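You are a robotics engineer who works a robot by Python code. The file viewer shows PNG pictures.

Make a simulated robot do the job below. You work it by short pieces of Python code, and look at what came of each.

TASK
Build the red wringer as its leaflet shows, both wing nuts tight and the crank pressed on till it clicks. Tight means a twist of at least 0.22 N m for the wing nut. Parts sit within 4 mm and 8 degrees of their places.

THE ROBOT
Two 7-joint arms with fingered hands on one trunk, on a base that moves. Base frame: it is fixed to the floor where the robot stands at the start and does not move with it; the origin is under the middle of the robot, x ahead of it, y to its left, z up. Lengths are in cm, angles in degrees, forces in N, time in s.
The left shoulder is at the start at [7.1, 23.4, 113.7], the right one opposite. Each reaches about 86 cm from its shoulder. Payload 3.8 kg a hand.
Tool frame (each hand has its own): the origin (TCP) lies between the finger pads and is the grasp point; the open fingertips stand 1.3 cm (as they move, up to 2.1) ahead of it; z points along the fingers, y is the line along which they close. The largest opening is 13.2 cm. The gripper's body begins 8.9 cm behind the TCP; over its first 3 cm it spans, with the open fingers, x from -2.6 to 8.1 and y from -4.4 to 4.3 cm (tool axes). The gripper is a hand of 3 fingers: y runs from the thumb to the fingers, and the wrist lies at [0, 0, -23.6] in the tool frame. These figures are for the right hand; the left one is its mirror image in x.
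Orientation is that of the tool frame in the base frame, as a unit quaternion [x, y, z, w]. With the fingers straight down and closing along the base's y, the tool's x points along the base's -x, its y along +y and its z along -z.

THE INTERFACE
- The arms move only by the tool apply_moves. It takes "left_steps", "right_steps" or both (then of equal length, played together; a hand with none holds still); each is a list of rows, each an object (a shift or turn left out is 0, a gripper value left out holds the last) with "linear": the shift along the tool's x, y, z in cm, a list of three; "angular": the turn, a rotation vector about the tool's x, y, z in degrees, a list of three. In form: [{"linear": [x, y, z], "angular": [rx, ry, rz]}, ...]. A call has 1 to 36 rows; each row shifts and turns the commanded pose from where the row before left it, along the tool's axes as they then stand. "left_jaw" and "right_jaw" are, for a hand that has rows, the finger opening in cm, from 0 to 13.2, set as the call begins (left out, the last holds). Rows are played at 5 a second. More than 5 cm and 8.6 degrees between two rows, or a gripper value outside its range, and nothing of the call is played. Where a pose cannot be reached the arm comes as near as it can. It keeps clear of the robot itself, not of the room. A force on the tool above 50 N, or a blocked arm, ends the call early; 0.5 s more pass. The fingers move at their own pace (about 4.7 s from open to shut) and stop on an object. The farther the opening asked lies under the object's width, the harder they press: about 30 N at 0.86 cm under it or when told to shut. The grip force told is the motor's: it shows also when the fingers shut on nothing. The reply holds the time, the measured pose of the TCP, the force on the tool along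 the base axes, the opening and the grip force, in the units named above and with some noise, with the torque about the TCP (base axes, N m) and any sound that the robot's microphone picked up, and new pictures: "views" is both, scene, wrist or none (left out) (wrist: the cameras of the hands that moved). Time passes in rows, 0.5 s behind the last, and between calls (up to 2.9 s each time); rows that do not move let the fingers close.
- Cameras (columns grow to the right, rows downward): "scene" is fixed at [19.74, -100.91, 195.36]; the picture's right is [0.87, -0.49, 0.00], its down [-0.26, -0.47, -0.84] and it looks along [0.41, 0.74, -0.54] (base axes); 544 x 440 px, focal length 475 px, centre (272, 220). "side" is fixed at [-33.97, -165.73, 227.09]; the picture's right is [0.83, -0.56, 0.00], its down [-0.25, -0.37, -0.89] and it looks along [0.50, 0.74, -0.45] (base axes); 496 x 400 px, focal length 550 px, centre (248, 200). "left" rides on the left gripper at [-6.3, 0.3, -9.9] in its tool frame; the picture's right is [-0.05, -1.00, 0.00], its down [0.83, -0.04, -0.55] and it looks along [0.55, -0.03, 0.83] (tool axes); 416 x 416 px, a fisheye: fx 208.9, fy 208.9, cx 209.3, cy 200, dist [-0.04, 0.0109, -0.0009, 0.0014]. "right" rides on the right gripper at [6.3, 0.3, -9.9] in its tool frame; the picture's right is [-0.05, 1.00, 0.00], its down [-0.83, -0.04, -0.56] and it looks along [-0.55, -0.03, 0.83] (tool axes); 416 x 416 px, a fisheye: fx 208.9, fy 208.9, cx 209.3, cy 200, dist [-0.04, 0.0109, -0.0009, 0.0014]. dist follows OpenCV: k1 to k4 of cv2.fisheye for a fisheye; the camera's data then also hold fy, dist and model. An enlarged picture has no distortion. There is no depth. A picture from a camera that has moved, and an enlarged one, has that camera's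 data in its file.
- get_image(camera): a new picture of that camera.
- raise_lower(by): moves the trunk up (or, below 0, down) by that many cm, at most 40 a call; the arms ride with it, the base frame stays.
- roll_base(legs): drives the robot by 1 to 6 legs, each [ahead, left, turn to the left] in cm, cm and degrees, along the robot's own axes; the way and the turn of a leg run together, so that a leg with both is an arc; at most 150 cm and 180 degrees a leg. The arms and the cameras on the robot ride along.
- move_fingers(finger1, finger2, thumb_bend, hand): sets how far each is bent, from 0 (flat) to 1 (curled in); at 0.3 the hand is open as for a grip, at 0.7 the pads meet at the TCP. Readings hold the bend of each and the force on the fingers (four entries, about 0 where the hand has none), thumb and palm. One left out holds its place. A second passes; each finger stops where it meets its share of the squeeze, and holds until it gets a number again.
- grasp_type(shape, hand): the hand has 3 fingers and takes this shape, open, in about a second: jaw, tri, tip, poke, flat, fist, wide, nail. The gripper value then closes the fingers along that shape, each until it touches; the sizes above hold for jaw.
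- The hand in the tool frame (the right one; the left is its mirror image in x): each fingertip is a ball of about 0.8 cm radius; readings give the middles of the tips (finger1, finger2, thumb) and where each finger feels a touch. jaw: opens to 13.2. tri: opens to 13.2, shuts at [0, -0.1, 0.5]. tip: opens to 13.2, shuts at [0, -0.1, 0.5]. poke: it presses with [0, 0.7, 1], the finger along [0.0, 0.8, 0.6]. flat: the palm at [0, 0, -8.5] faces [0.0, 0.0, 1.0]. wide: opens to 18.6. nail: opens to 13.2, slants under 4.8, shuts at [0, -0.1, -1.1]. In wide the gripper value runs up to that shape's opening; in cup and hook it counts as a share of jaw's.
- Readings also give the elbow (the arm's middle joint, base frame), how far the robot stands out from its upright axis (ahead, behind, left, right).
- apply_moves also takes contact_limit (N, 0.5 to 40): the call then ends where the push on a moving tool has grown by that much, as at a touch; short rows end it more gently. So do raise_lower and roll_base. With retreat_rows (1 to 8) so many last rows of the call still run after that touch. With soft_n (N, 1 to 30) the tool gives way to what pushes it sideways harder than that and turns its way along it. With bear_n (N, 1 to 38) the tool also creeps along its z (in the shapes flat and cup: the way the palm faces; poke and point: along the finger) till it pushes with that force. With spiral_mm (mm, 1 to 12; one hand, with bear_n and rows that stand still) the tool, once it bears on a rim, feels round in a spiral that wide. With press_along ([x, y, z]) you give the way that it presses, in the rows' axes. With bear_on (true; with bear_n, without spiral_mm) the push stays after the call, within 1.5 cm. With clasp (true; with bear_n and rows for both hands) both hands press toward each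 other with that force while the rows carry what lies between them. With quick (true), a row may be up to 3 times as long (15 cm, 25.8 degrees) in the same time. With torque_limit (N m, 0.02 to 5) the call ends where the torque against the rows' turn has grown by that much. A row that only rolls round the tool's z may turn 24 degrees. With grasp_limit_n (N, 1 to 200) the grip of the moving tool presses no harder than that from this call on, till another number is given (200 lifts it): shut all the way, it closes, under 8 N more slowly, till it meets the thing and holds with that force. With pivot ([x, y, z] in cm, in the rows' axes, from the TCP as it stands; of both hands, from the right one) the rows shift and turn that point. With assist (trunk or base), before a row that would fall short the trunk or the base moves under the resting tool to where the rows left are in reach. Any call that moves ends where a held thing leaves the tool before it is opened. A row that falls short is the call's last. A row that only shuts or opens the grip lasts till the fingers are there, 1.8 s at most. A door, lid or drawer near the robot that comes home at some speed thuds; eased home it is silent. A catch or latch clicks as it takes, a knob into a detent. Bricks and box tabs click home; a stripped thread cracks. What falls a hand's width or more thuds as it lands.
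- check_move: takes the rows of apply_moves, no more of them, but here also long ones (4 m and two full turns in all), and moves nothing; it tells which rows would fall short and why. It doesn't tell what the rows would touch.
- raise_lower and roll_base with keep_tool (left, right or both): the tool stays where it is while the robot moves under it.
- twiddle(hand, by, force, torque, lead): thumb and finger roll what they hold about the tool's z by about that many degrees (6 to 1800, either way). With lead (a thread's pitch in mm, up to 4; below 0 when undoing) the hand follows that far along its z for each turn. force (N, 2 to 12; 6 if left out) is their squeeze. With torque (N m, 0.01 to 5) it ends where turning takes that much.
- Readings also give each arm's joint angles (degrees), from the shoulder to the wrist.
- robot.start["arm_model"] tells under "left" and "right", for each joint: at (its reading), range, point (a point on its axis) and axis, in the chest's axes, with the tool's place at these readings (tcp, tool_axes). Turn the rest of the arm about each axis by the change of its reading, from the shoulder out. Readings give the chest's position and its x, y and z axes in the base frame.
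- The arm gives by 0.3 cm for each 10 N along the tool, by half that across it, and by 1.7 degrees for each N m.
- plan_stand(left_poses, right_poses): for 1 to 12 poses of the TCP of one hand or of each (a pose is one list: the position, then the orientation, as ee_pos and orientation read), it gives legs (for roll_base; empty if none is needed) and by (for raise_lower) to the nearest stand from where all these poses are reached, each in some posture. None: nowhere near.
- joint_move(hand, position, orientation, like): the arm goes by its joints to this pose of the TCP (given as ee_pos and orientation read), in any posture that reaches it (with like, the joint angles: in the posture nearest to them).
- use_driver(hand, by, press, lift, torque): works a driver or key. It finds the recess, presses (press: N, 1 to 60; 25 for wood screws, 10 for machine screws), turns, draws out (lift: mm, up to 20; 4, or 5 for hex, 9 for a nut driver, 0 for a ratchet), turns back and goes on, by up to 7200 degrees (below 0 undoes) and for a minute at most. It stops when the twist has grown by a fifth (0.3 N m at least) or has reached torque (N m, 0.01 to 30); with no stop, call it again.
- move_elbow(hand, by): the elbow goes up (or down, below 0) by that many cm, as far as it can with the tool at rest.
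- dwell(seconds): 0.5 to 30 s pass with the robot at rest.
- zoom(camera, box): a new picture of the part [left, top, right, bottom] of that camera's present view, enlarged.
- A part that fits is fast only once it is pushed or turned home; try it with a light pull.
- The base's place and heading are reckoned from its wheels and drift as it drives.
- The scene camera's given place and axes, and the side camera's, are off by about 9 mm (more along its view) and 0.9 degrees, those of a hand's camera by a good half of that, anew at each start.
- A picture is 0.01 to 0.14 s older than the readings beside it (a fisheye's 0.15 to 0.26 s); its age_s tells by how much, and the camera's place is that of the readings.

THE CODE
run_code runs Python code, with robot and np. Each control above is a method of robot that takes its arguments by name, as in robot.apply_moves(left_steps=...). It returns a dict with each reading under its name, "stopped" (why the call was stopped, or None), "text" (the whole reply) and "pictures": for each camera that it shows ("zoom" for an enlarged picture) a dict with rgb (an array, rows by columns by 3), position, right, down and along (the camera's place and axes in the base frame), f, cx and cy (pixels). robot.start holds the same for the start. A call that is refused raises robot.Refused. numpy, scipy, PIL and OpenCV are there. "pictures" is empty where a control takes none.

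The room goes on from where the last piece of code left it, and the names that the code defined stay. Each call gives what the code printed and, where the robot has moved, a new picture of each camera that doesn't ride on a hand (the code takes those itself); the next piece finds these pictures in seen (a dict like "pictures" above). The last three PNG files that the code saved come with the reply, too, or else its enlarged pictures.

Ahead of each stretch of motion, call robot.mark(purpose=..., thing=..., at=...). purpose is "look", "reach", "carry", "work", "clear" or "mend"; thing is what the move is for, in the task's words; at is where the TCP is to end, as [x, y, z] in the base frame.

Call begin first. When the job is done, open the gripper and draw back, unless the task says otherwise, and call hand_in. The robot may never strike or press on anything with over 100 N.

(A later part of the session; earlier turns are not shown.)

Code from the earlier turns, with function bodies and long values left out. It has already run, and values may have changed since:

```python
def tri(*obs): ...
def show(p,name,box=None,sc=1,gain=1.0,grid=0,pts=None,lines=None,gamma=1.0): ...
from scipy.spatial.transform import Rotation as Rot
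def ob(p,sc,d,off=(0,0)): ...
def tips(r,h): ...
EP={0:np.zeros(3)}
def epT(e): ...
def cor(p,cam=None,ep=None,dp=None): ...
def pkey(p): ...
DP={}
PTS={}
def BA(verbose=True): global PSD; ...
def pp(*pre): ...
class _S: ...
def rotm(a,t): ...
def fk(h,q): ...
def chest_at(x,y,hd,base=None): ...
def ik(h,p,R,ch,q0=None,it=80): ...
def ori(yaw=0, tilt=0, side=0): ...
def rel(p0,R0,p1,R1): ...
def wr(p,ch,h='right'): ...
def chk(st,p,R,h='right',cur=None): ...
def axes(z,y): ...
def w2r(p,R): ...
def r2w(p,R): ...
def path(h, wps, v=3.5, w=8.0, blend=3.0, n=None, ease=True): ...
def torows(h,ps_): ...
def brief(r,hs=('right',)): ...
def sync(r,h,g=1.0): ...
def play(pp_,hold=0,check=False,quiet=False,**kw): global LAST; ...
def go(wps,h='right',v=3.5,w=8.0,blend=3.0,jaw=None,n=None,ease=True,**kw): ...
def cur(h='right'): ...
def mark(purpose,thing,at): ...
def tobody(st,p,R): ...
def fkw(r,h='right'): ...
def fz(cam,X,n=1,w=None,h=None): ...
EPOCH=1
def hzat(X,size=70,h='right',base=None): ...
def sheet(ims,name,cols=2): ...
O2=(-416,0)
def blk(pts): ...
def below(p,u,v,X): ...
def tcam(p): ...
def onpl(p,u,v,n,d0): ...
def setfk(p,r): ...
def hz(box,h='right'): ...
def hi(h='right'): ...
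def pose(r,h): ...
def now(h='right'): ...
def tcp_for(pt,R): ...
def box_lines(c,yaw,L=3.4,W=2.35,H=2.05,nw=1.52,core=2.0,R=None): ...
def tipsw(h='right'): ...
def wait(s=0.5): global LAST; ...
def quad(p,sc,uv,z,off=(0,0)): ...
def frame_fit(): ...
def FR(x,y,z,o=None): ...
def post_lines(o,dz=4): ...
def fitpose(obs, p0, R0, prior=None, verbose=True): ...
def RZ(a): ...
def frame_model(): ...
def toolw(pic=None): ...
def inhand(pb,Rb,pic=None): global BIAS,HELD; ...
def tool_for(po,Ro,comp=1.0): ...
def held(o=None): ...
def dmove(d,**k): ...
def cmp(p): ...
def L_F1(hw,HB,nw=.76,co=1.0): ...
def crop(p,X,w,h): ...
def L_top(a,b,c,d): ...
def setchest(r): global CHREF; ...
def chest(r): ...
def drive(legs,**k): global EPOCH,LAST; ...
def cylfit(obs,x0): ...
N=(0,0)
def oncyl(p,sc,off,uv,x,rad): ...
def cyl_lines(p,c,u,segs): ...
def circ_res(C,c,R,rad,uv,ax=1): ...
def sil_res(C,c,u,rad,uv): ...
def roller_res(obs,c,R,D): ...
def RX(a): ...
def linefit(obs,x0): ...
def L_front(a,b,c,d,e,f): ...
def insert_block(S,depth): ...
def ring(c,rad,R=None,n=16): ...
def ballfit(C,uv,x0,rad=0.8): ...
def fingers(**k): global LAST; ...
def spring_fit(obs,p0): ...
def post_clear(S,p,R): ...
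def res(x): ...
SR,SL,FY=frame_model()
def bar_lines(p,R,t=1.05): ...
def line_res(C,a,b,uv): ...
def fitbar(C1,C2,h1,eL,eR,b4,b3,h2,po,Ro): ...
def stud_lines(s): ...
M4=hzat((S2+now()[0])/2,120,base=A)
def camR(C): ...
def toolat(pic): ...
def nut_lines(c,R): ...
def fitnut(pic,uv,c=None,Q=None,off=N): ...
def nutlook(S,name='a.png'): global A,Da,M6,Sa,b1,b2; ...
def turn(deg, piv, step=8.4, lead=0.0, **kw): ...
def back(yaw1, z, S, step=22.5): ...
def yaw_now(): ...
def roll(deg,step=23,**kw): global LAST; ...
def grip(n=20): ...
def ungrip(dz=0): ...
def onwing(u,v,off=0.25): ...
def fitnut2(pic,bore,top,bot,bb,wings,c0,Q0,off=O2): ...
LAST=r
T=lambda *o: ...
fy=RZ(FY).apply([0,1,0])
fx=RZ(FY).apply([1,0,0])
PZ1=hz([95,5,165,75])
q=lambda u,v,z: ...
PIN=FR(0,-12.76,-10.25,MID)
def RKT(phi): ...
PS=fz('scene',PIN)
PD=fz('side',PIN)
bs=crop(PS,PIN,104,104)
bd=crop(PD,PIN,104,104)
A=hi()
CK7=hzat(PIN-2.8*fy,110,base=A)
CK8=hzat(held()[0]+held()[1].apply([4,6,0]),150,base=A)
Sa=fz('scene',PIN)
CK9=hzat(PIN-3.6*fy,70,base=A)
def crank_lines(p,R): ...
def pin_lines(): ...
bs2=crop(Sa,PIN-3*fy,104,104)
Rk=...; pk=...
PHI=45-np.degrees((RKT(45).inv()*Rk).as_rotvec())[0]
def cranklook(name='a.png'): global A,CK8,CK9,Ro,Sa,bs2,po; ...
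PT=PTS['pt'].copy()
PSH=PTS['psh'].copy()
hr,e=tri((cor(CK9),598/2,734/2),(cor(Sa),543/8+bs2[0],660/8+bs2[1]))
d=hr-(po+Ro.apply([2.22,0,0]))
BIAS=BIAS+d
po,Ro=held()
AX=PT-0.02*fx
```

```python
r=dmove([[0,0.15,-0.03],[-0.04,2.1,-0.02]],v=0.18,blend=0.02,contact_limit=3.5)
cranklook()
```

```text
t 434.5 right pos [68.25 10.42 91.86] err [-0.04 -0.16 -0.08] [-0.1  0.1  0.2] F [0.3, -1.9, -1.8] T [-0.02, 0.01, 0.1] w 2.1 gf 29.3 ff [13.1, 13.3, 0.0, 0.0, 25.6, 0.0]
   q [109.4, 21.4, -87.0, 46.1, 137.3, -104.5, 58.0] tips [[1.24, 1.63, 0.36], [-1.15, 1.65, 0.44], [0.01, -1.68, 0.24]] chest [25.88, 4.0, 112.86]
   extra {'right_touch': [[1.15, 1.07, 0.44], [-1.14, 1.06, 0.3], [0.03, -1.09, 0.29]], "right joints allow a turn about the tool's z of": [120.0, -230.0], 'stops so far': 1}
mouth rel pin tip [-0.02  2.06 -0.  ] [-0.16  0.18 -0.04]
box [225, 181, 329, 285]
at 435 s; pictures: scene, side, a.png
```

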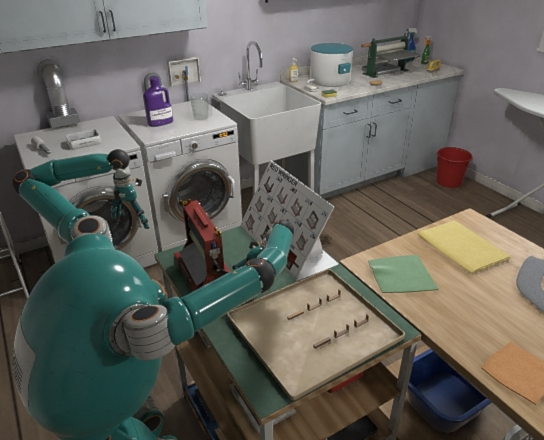

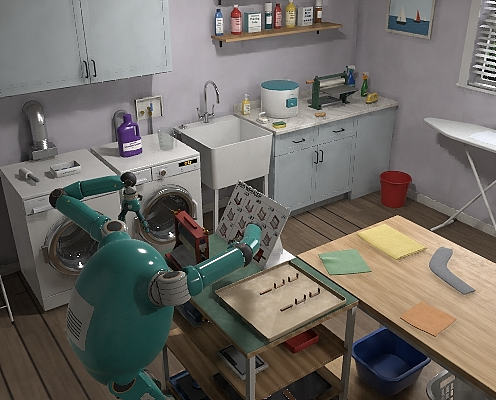

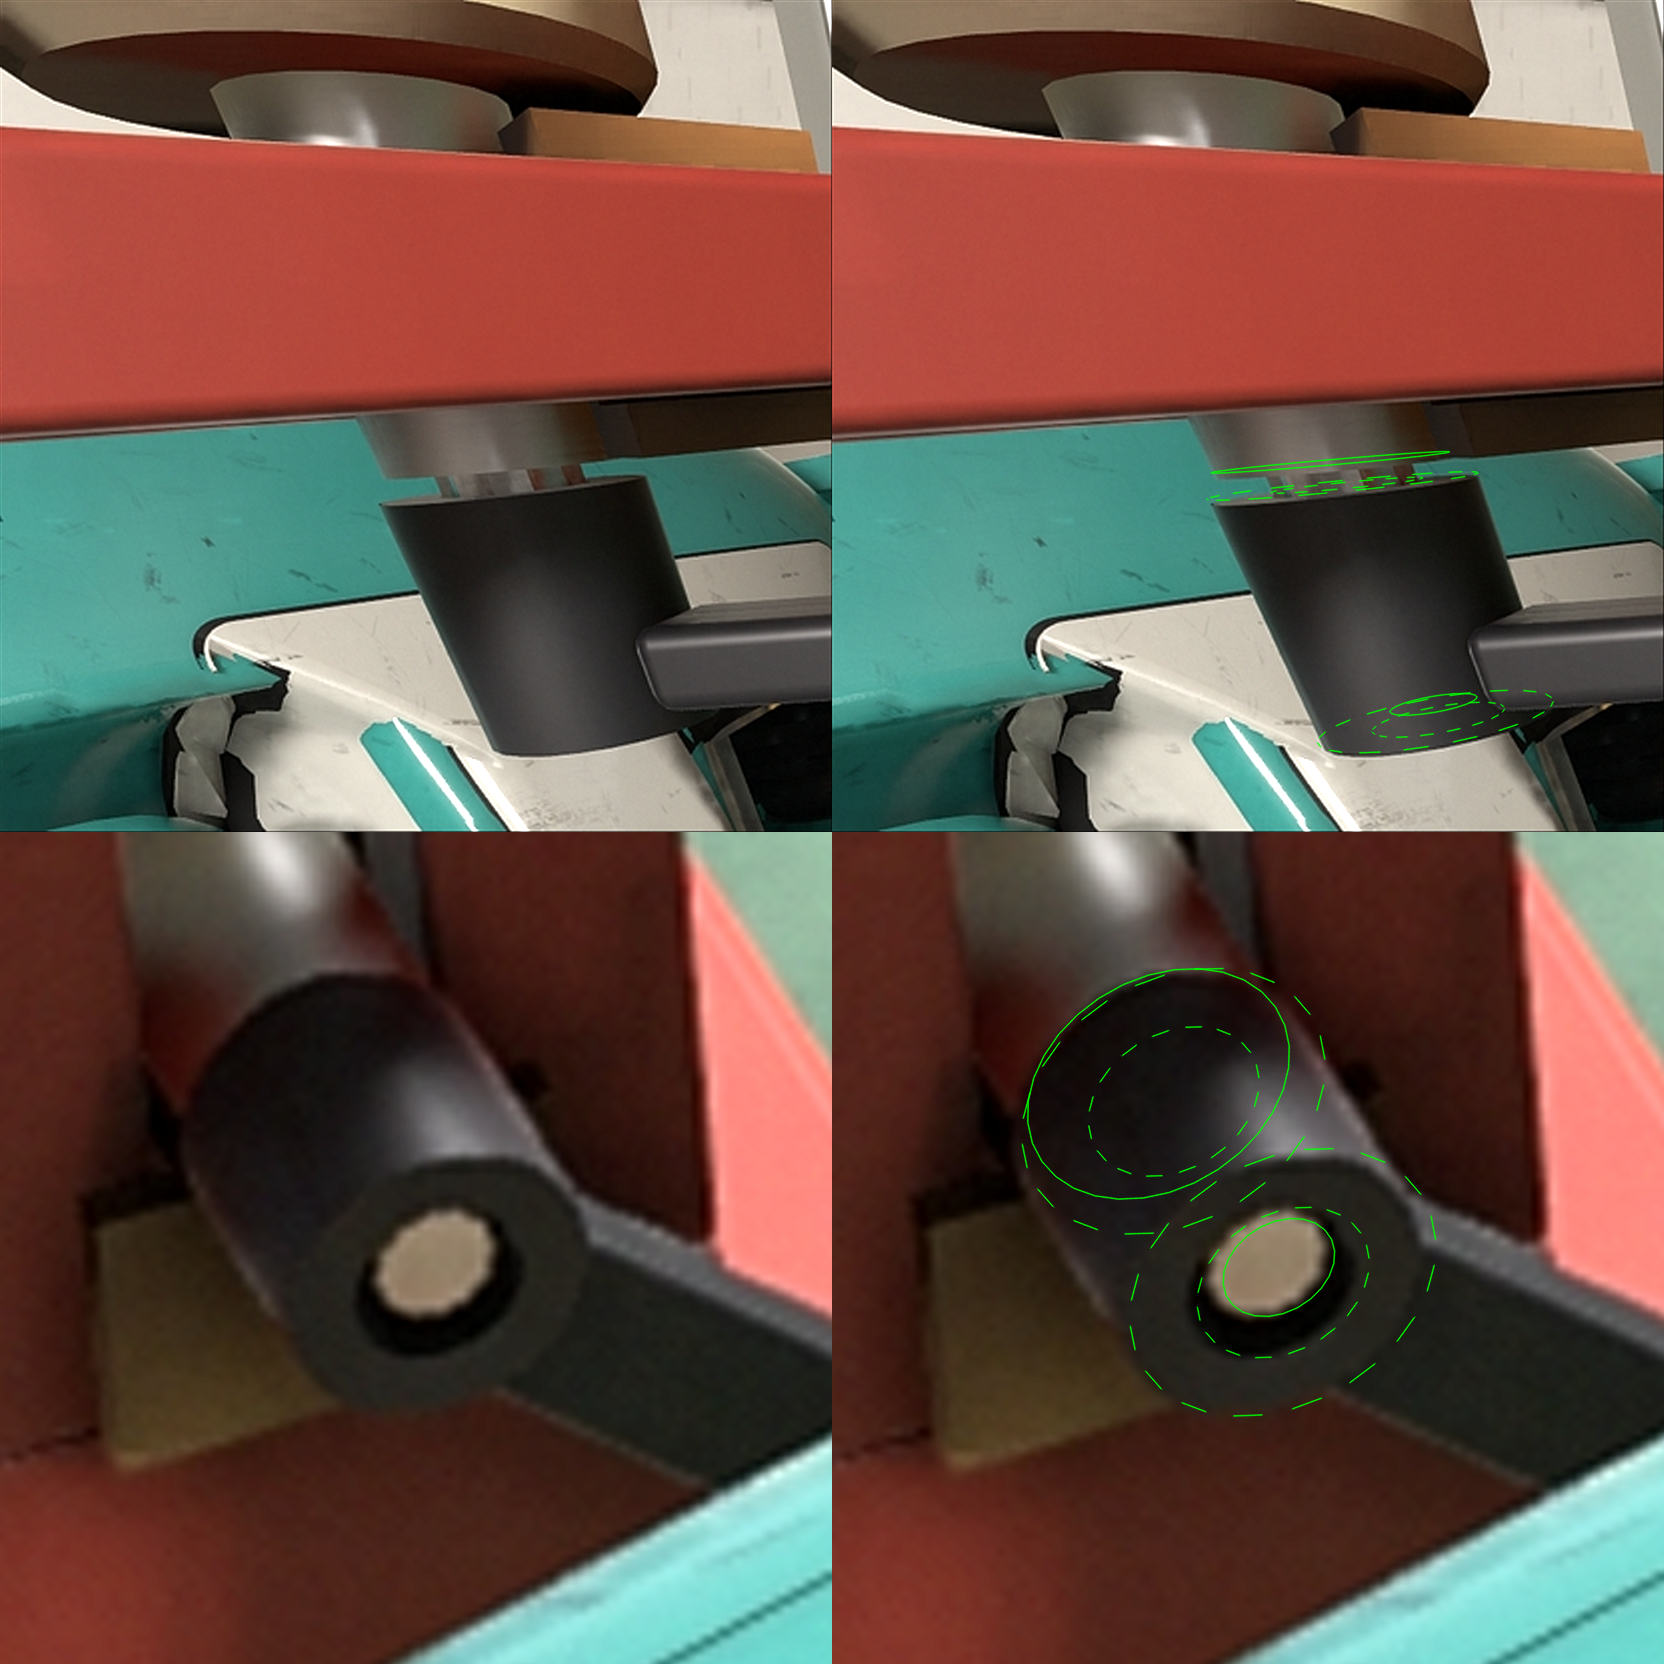

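```python
mark('work','crank',cur()[0]+0.3*fy)
r=dmove([0,0.5,0],v=0.07,ease=False,contact_limit=10)
print([l for l in r['text'].split('\n') if not l.startswith(('left_','right_'))])
cranklook()
```

```text
t 436.9 right pos [68.33 10.68 91.96] err [ 0.01 -0.41  0.02] [-0.1  0.1  0.4] F [-0.4, -4.4, 0.5] T [-0.06, 0.04, 0.03] w 2.09 gf 30.6 ff [13.1, 13.1, 0.0, 0.0, 27.0, 0.0]
   q [109.5, 20.6, -86.8, 44.8, 137.1, -105.1, 57.7] tips [[1.24, 1.63, 0.36], [-1.15, 1.65, 0.44], [0.01, -1.68, 0.24]] chest [25.85, 3.98, 112.86]
STOPPED: stopped in row 8 (right hand): the force on the tool changed by as much as was asked; the commanded pose now lies on the row's line, as far along as the tool got
   extra {'right_touch': [[1.22, 1.06, 0.45], [-1.21, 1.12, 0.34], [-0.02, -1.05, 0.32]], "right joints allow a turn about the tool's z of": [120.0, -230.0], 'heard': 'snap', 'stops so far': 1, 'stopped in row 8 (right hand)': "the force on the tool changed by as much as was asked; the commanded pose now lies on the row's line, as far along as the tool got"}
['time: 436.9', "right joints allow a turn about the tool's z of: [120.0, -230.0]", 'trunk travel left (down, up): [-42.5, 5.7]', 'robot x, y, heading: [23.63, 4.08, 4.3]', 'stands out: [67.6, 28.0, 60.5, 30.5]', 'chest position: [25.85, 3.98, 112.86]', 'chest axes: [[0.9363, 0.0746, -0.3432], [-0.0793, 0.9969, 0.0005], [0.3422, 0.0267, 0.9393]]', 'heard: snap', 'stops so far: 1', "stopped in row 8 (right hand): the force on the tool changed by as much as was asked; the commanded pose now lies on the row's line, as far along as the tool got"]
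mouth rel pin tip [0.03 2.3  0.1 ] [-0.16  0.07  0.07]
box [225, 181, 329, 285]
at 437 s; pictures: scene, side, a.png
```

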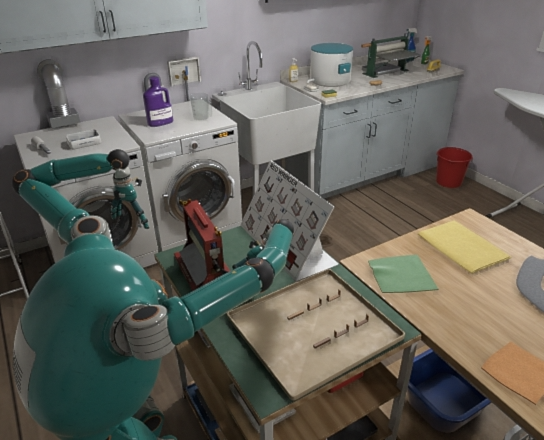

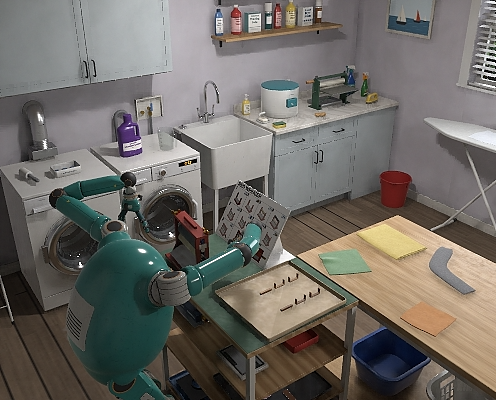

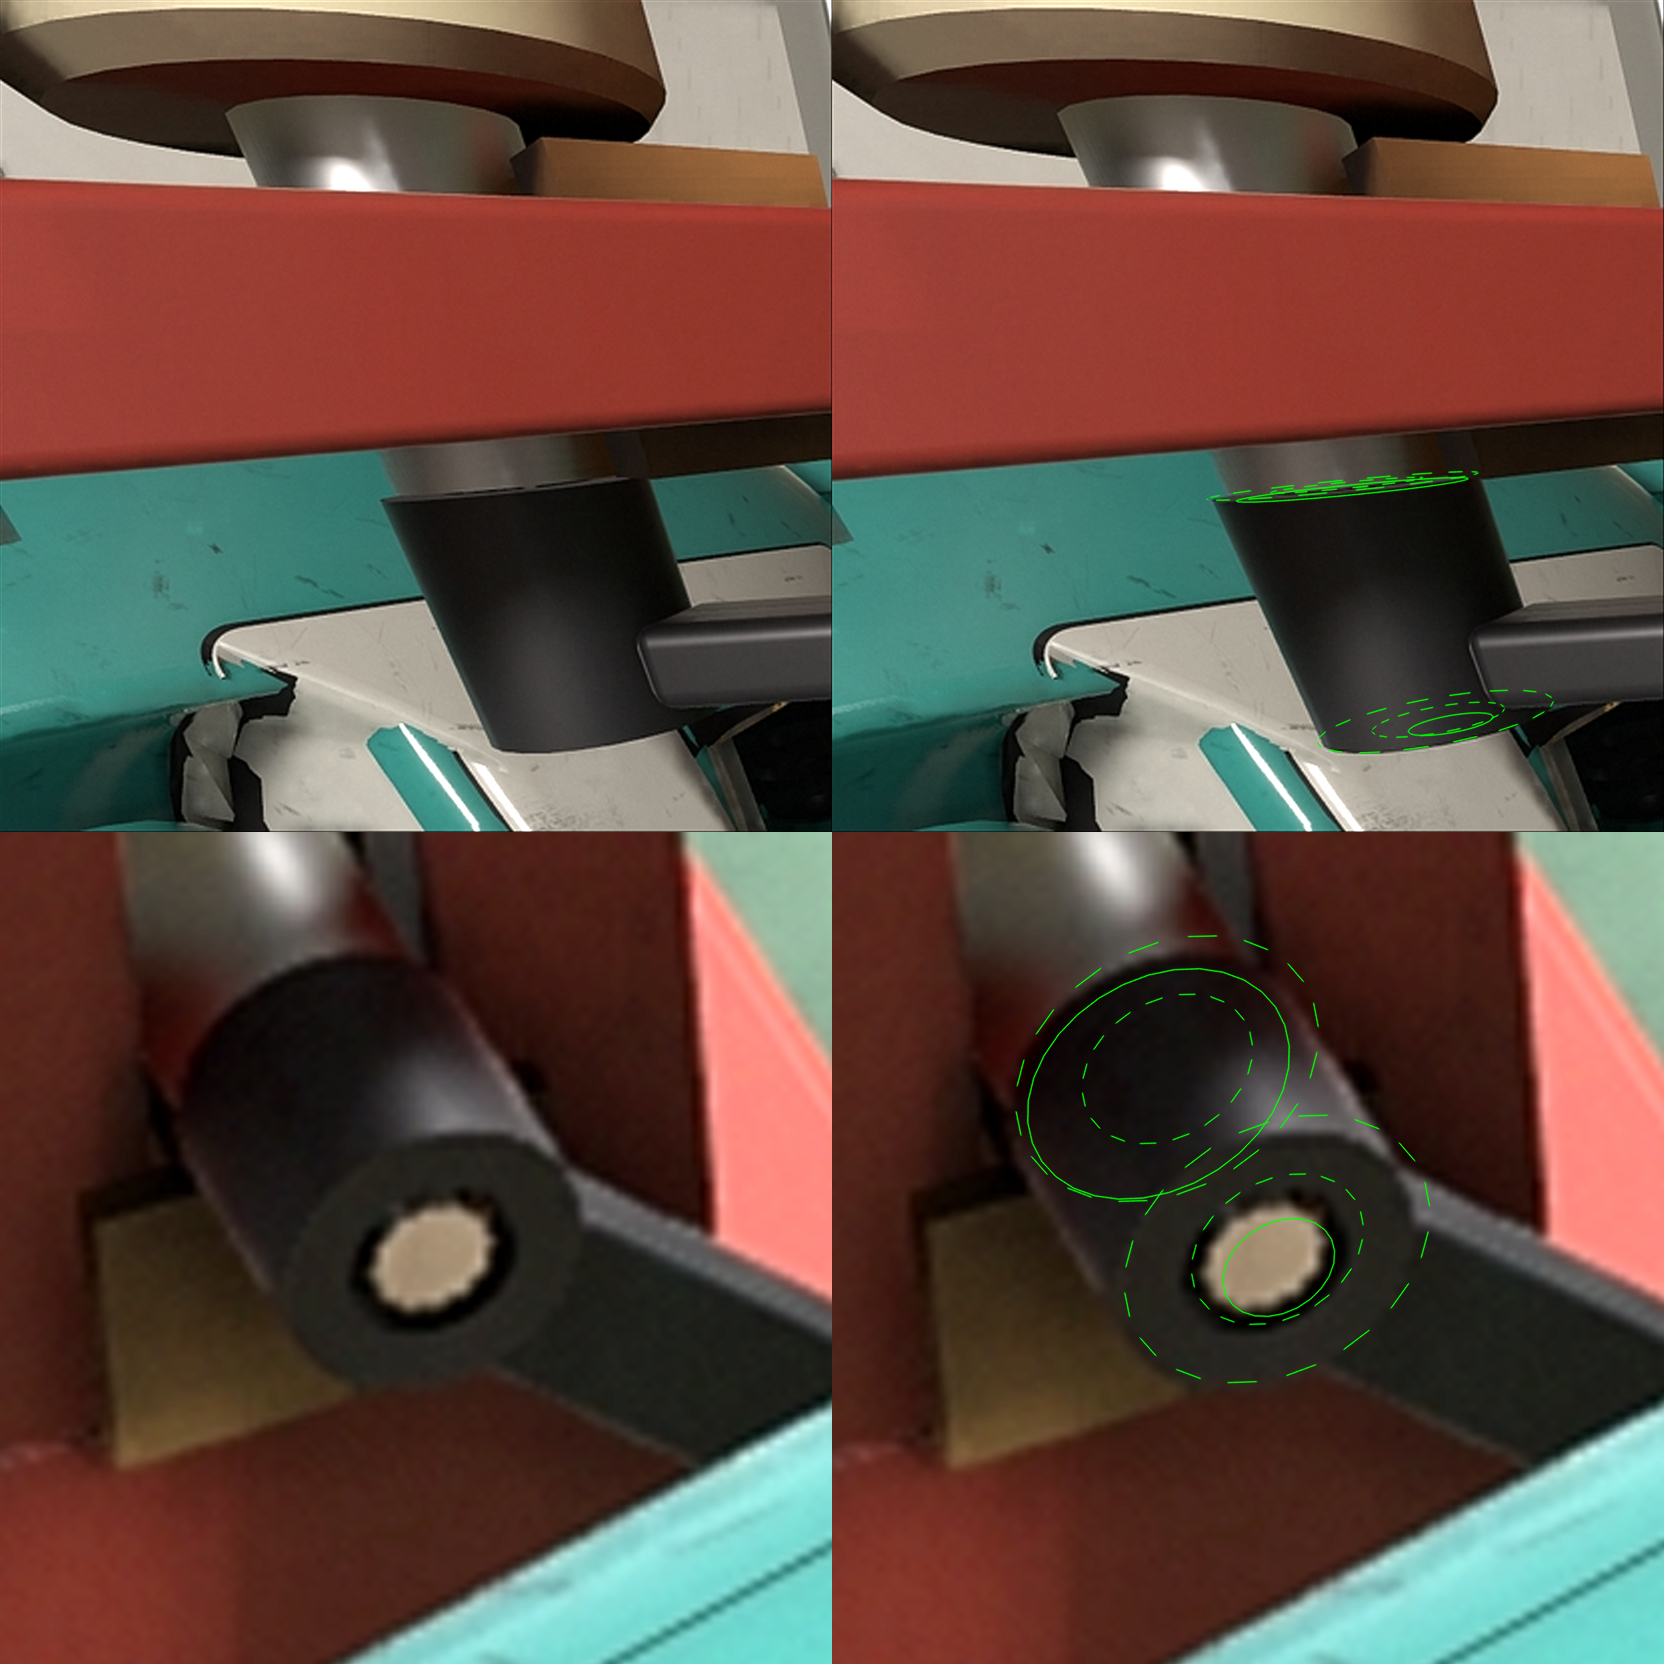

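```python
r=dmove([0,-0.3,0],v=0.06,ease=False,contact_limit=7,hold=2)
print([l for l in r['text'].split('\n') if 'heard' in l])
cranklook()
```

```text
t 438.5 right pos [68.27 10.49 91.87] err [-0.03  0.11 -0.09] [ 0.   0.  -0.2] F [-0.1, 1.6, -0.4] T [-0.01, 0.01, 0.02] w 2.09 gf 30.1 ff [13.4, 13.4, 0.0, 0.0, 26.5, 0.0]
   q [109.3, 21.3, -86.7, 45.9, 137.1, -104.6, 58.1] tips [[1.24, 1.63, 0.36], [-1.15, 1.65, 0.44], [0.01, -1.68, 0.24]] chest [25.88, 4.05, 112.86]
   extra {'left_mean force': [-0.21, 0.2, -0.05], 'right_mean force': [0.83, 1.71, -0.39], 'right_touch': [[1.22, 1.1, 0.37], [-1.22, 1.12, 0.27], [0.05, -1.16, 0.29]], "right joints allow a turn about the tool's z of": [120.0, -230.0], 'stops so far': 1}
[]
mouth rel pin tip [0.01 2.13 0.01] [-0.18  0.25 -0.1 ]
box [225, 181, 329, 285]
at 439 s; pictures: scene, side, a.png
```

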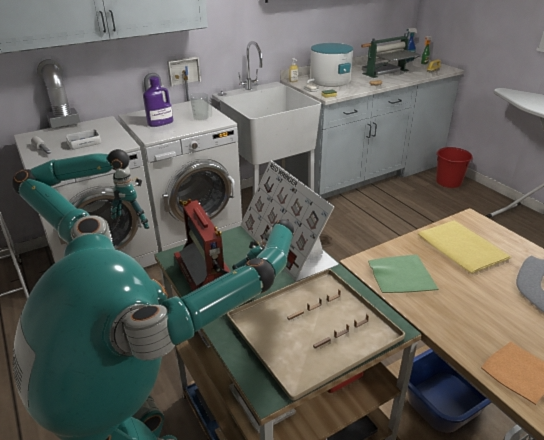

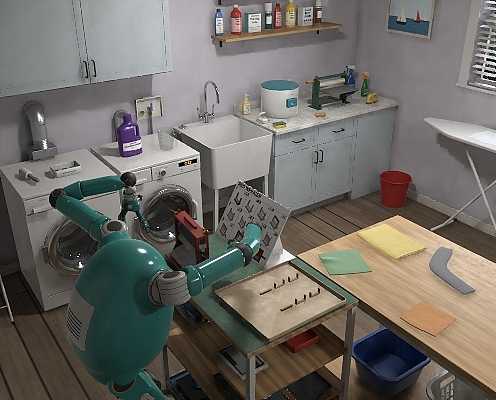

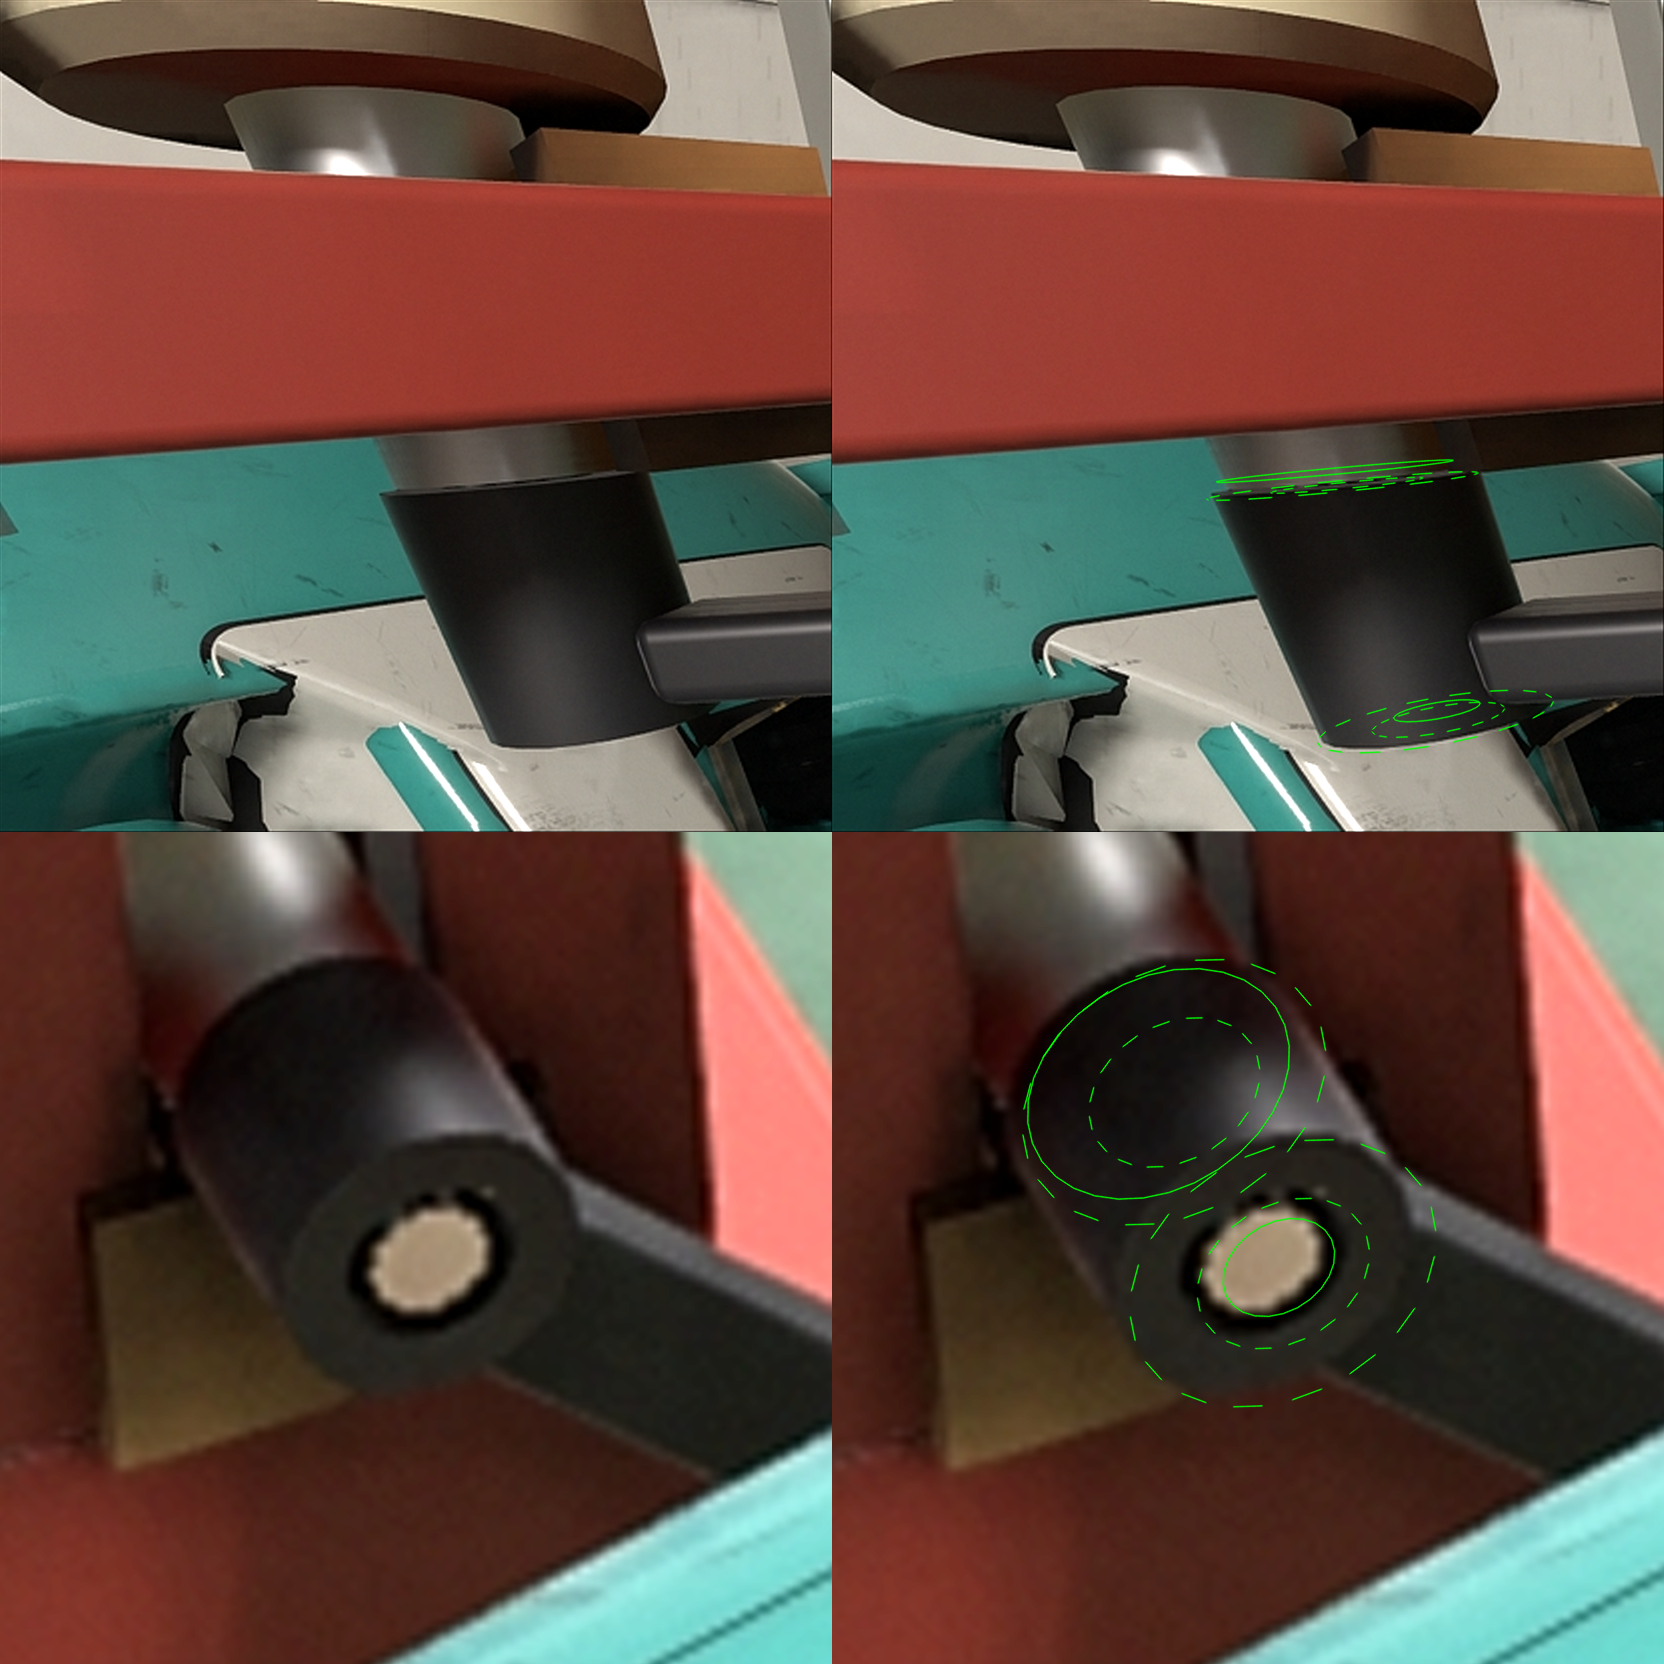

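```python
r=dmove([0,-0.14,0],v=0.07,ease=False,contact_limit=3,hold=2)
print([l for l in r['text'].split('\n') if 'heard' in l])
cranklook()
p,R=cur(); hc=p+R.apply([0,0,0.33]); c=PT+fy*((hc-PT)@fy); v=hc-c; ph=np.degrees(np.arctan2(-v[2],v@fx)); print(ph,np.linalg.norm(v))
def arc(n=12):
    ps=[]
    for s in np.linspace(0,1,n+1)[1:]:
        Rk_=Rot.from_rotvec(np.radians(10*s)*fy)*R
        ps.append(w2r(c+0.22*min(1,3*s)*fy+Rot.from_rotvec(np.radians((90-ph)*s)*fy).apply(v)-Rk_.apply([0,0,0.33]),Rk_))
    return ps
play({'right':arc()},check=True)
Lh=fz('scene',r2w(*pose(LAST,'left'))[0]+[2,0,9]); show(Lh,'b.png',sc=2,gain=1.3)
```

```text
t 439.8 right pos [68.21 10.46 91.91] err [-0.09  0.22 -0.05] [-0.  -0.  -0.1] F [0.1, -0.1, -0.8] T [-0.05, 0.05, 0.0] w 2.09 gf 30.0 ff [13.6, 13.4, 0.0, 0.0, 26.6, 0.0]
   q [109.3, 21.4, -86.6, 46.2, 137.0, -104.6, 58.2] tips [[1.24, 1.63, 0.36], [-1.15, 1.65, 0.44], [0.01, -1.68, 0.24]] chest [25.87, 4.04, 112.86]
STOPPED: stopped in row 4 (right hand): the force on the tool changed by as much as was asked; the commanded pose now lies on the row's line, as far along as the tool got
   extra {'left_mean force': [0.04, 0.18, -0.01], 'right_mean force': [-0.09, 5.29, -0.66], 'right_touch': [[1.17, 1.12, 0.43], [-1.14, 1.2, 0.29], [0.03, -1.15, 0.25]], "right joints allow a turn about the tool's z of": [120.0, -230.0], 'stops so far': 1, 'stopped in row 4 (right hand)': "the force on the tool changed by as much as was asked; the commanded pose now lies on the row's line, as far along as the tool got"}
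[]
mouth rel pin tip [-0.07  2.09  0.05] [-0.15  0.14 -0.02]
box [225, 181, 329, 285]
45.312050528929106 6.8129938805699295
{'right_steps': 12} every row is in reach
right fingertips at the last pose, as now bent (base frame): [[64.0, 12.1, 88.3], [63.8, 9.7, 88.2], [62.1, 11.0, 91.0]]
at 440 s; pictures: scene, side, a.png, b.png
```

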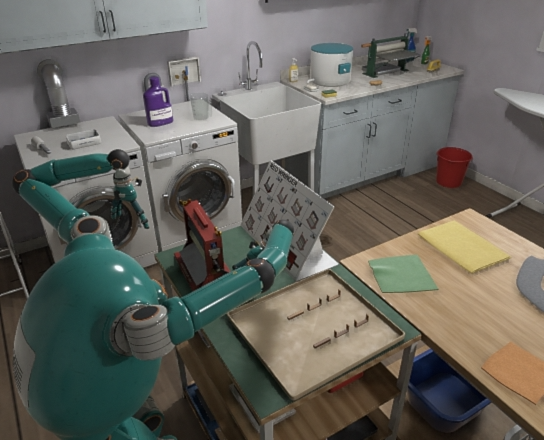

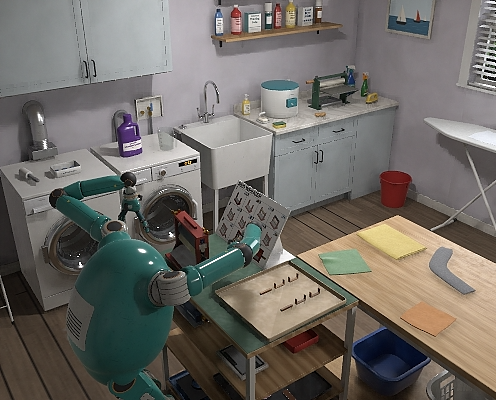

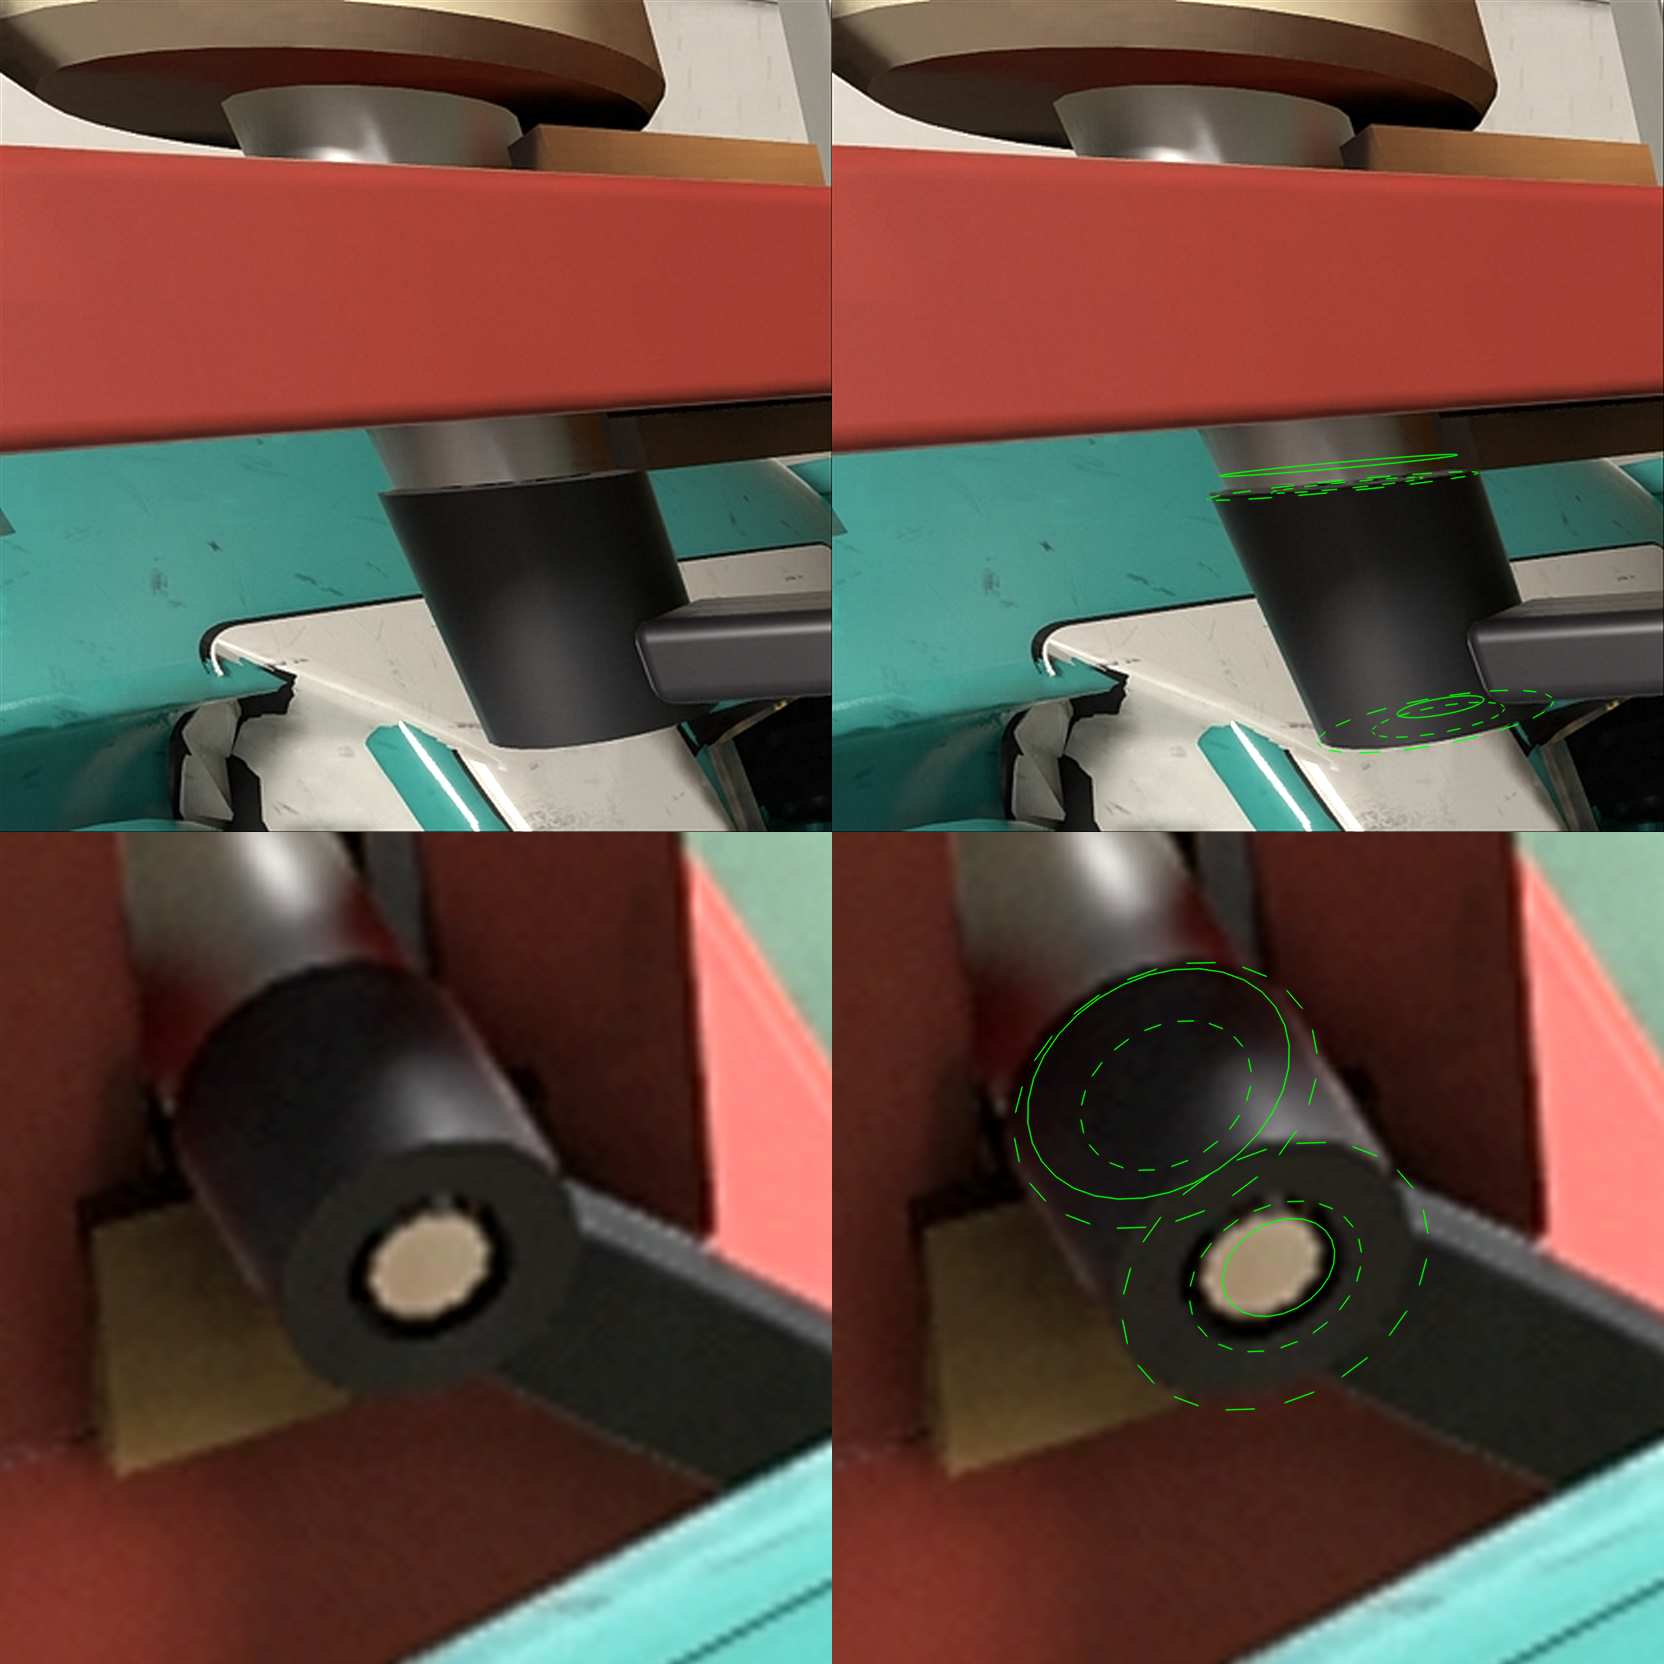

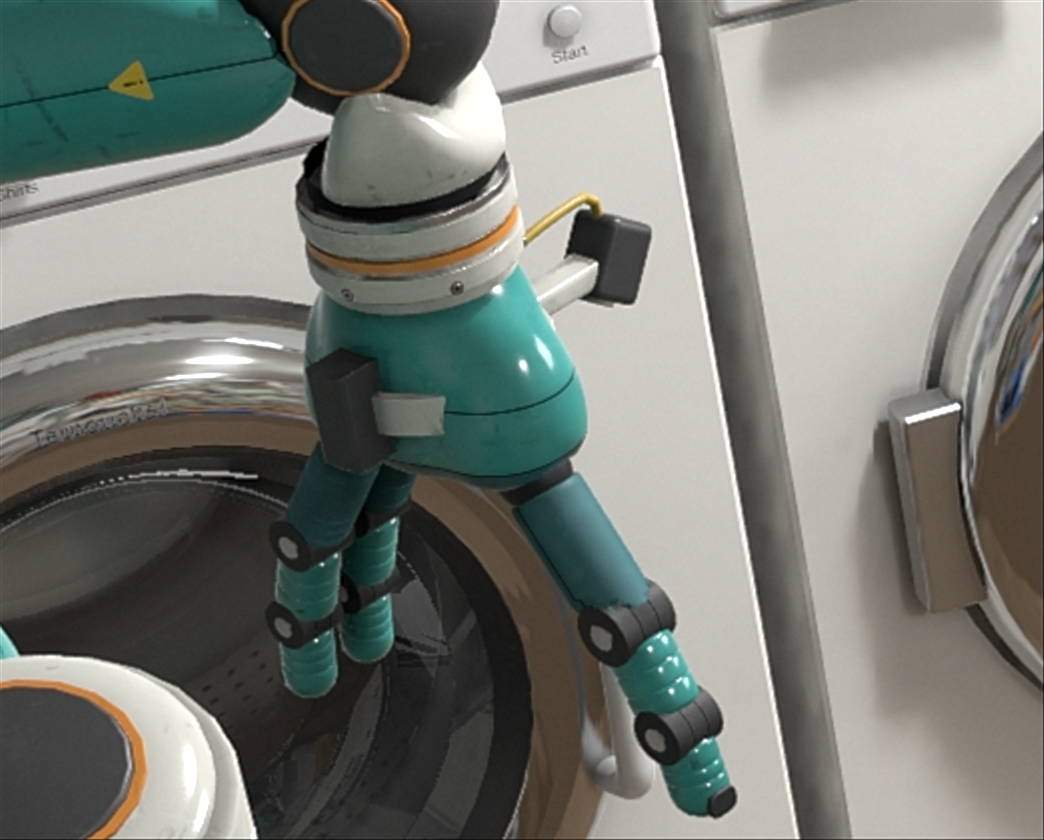

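```python
def arc(n=10):
    ps=[]; u=np.ones(n); u[0]=.5; u[-1]=.4; u[-2]=.8
    for s in np.cumsum(u)/u.sum():
        Rk_=Rot.from_rotvec(np.radians(9*s)*fy)*R
        ps.append(w2r(c+0.06*fy+Rot.from_rotvec(np.radians((90-ph)*s)*fy).apply(v)-Rk_.apply([0,0,0.33]),Rk_))
    return ps
ps=arc(); mark('work','crank',r2w(*ps[-1])[0])
r=go([],jaw=1.0,hold=2,grasp_limit_n=5)
if r['right_grip_force']<10:
    r=play({'right':ps},contact_limit=7)
    print([l for l in r['text'].split('\n') if 'heard' in l])
A=hi(); Sa=fz('scene',PIN-2*fy-[0,0,2])
sheet([show(cor(A),None,sc=2),show(cor(Sa),None,sc=1.6,gain=1.6,lines=crank_lines(PSH,RKT(90)))],'a.png')
```

```text
t 440.6 right pos [68.26 10.45 91.91] err [ 0.05 -0.   -0.  ] [ 0.  -0.  -0.1] F [0.8, 0.3, 0.4] T [-0.01, 0.02, 0.01] w 1.99 gf 7.2 ff [4.0, 4.3, 0.1, 0.0, 7.8, 0.1]
   q [109.3, 21.4, -86.6, 46.1, 137.0, -104.6, 58.2] tips [[1.2, 1.61, 0.49], [-1.18, 1.6, 0.46], [-0.03, -1.81, 0.35]] chest [25.88, 4.03, 112.86]
   extra {'left_mean force': [0.09, -0.12, 0.02], 'right_mean force': [0.45, 0.84, -0.28], 'right_touch': [[1.26, 0.97, 0.42], [-1.12, 1.02, 0.48], [-0.02, -1.1, 0.44]], "right joints allow a turn about the tool's z of": [120.0, -230.0], 'stops so far': 1}
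t 443.3 right pos [63.47 10.8  89.81] err [ 0.   -0.06 -0.09] [ 0.1 -0.2 -0.1] F [0.2, -0.5, -5.1] T [-0.02, 0.02, -0.01] w 1.86 gf 5.2 ff [2.9, 2.8, 0.1, 0.1, 0.8, 0.0]
   q [103.6, 22.6, -84.6, 53.9, 140.2, -102.7, 62.6] tips [[1.16, 1.88, 0.45], [-1.2, 1.76, 0.5], [0.03, -1.7, 0.42]] chest [25.9, 4.04, 112.86]
   extra {'right_touch': [[1.22, 1.15, 0.29], [-1.1, 1.13, 0.37], [-0.04, -0.91, 0.21]], "right joints allow a turn about the tool's z of": [120.0, -240.0], 'stops so far': 1}
[]
at 443 s; pictures: scene, side, a.png
```

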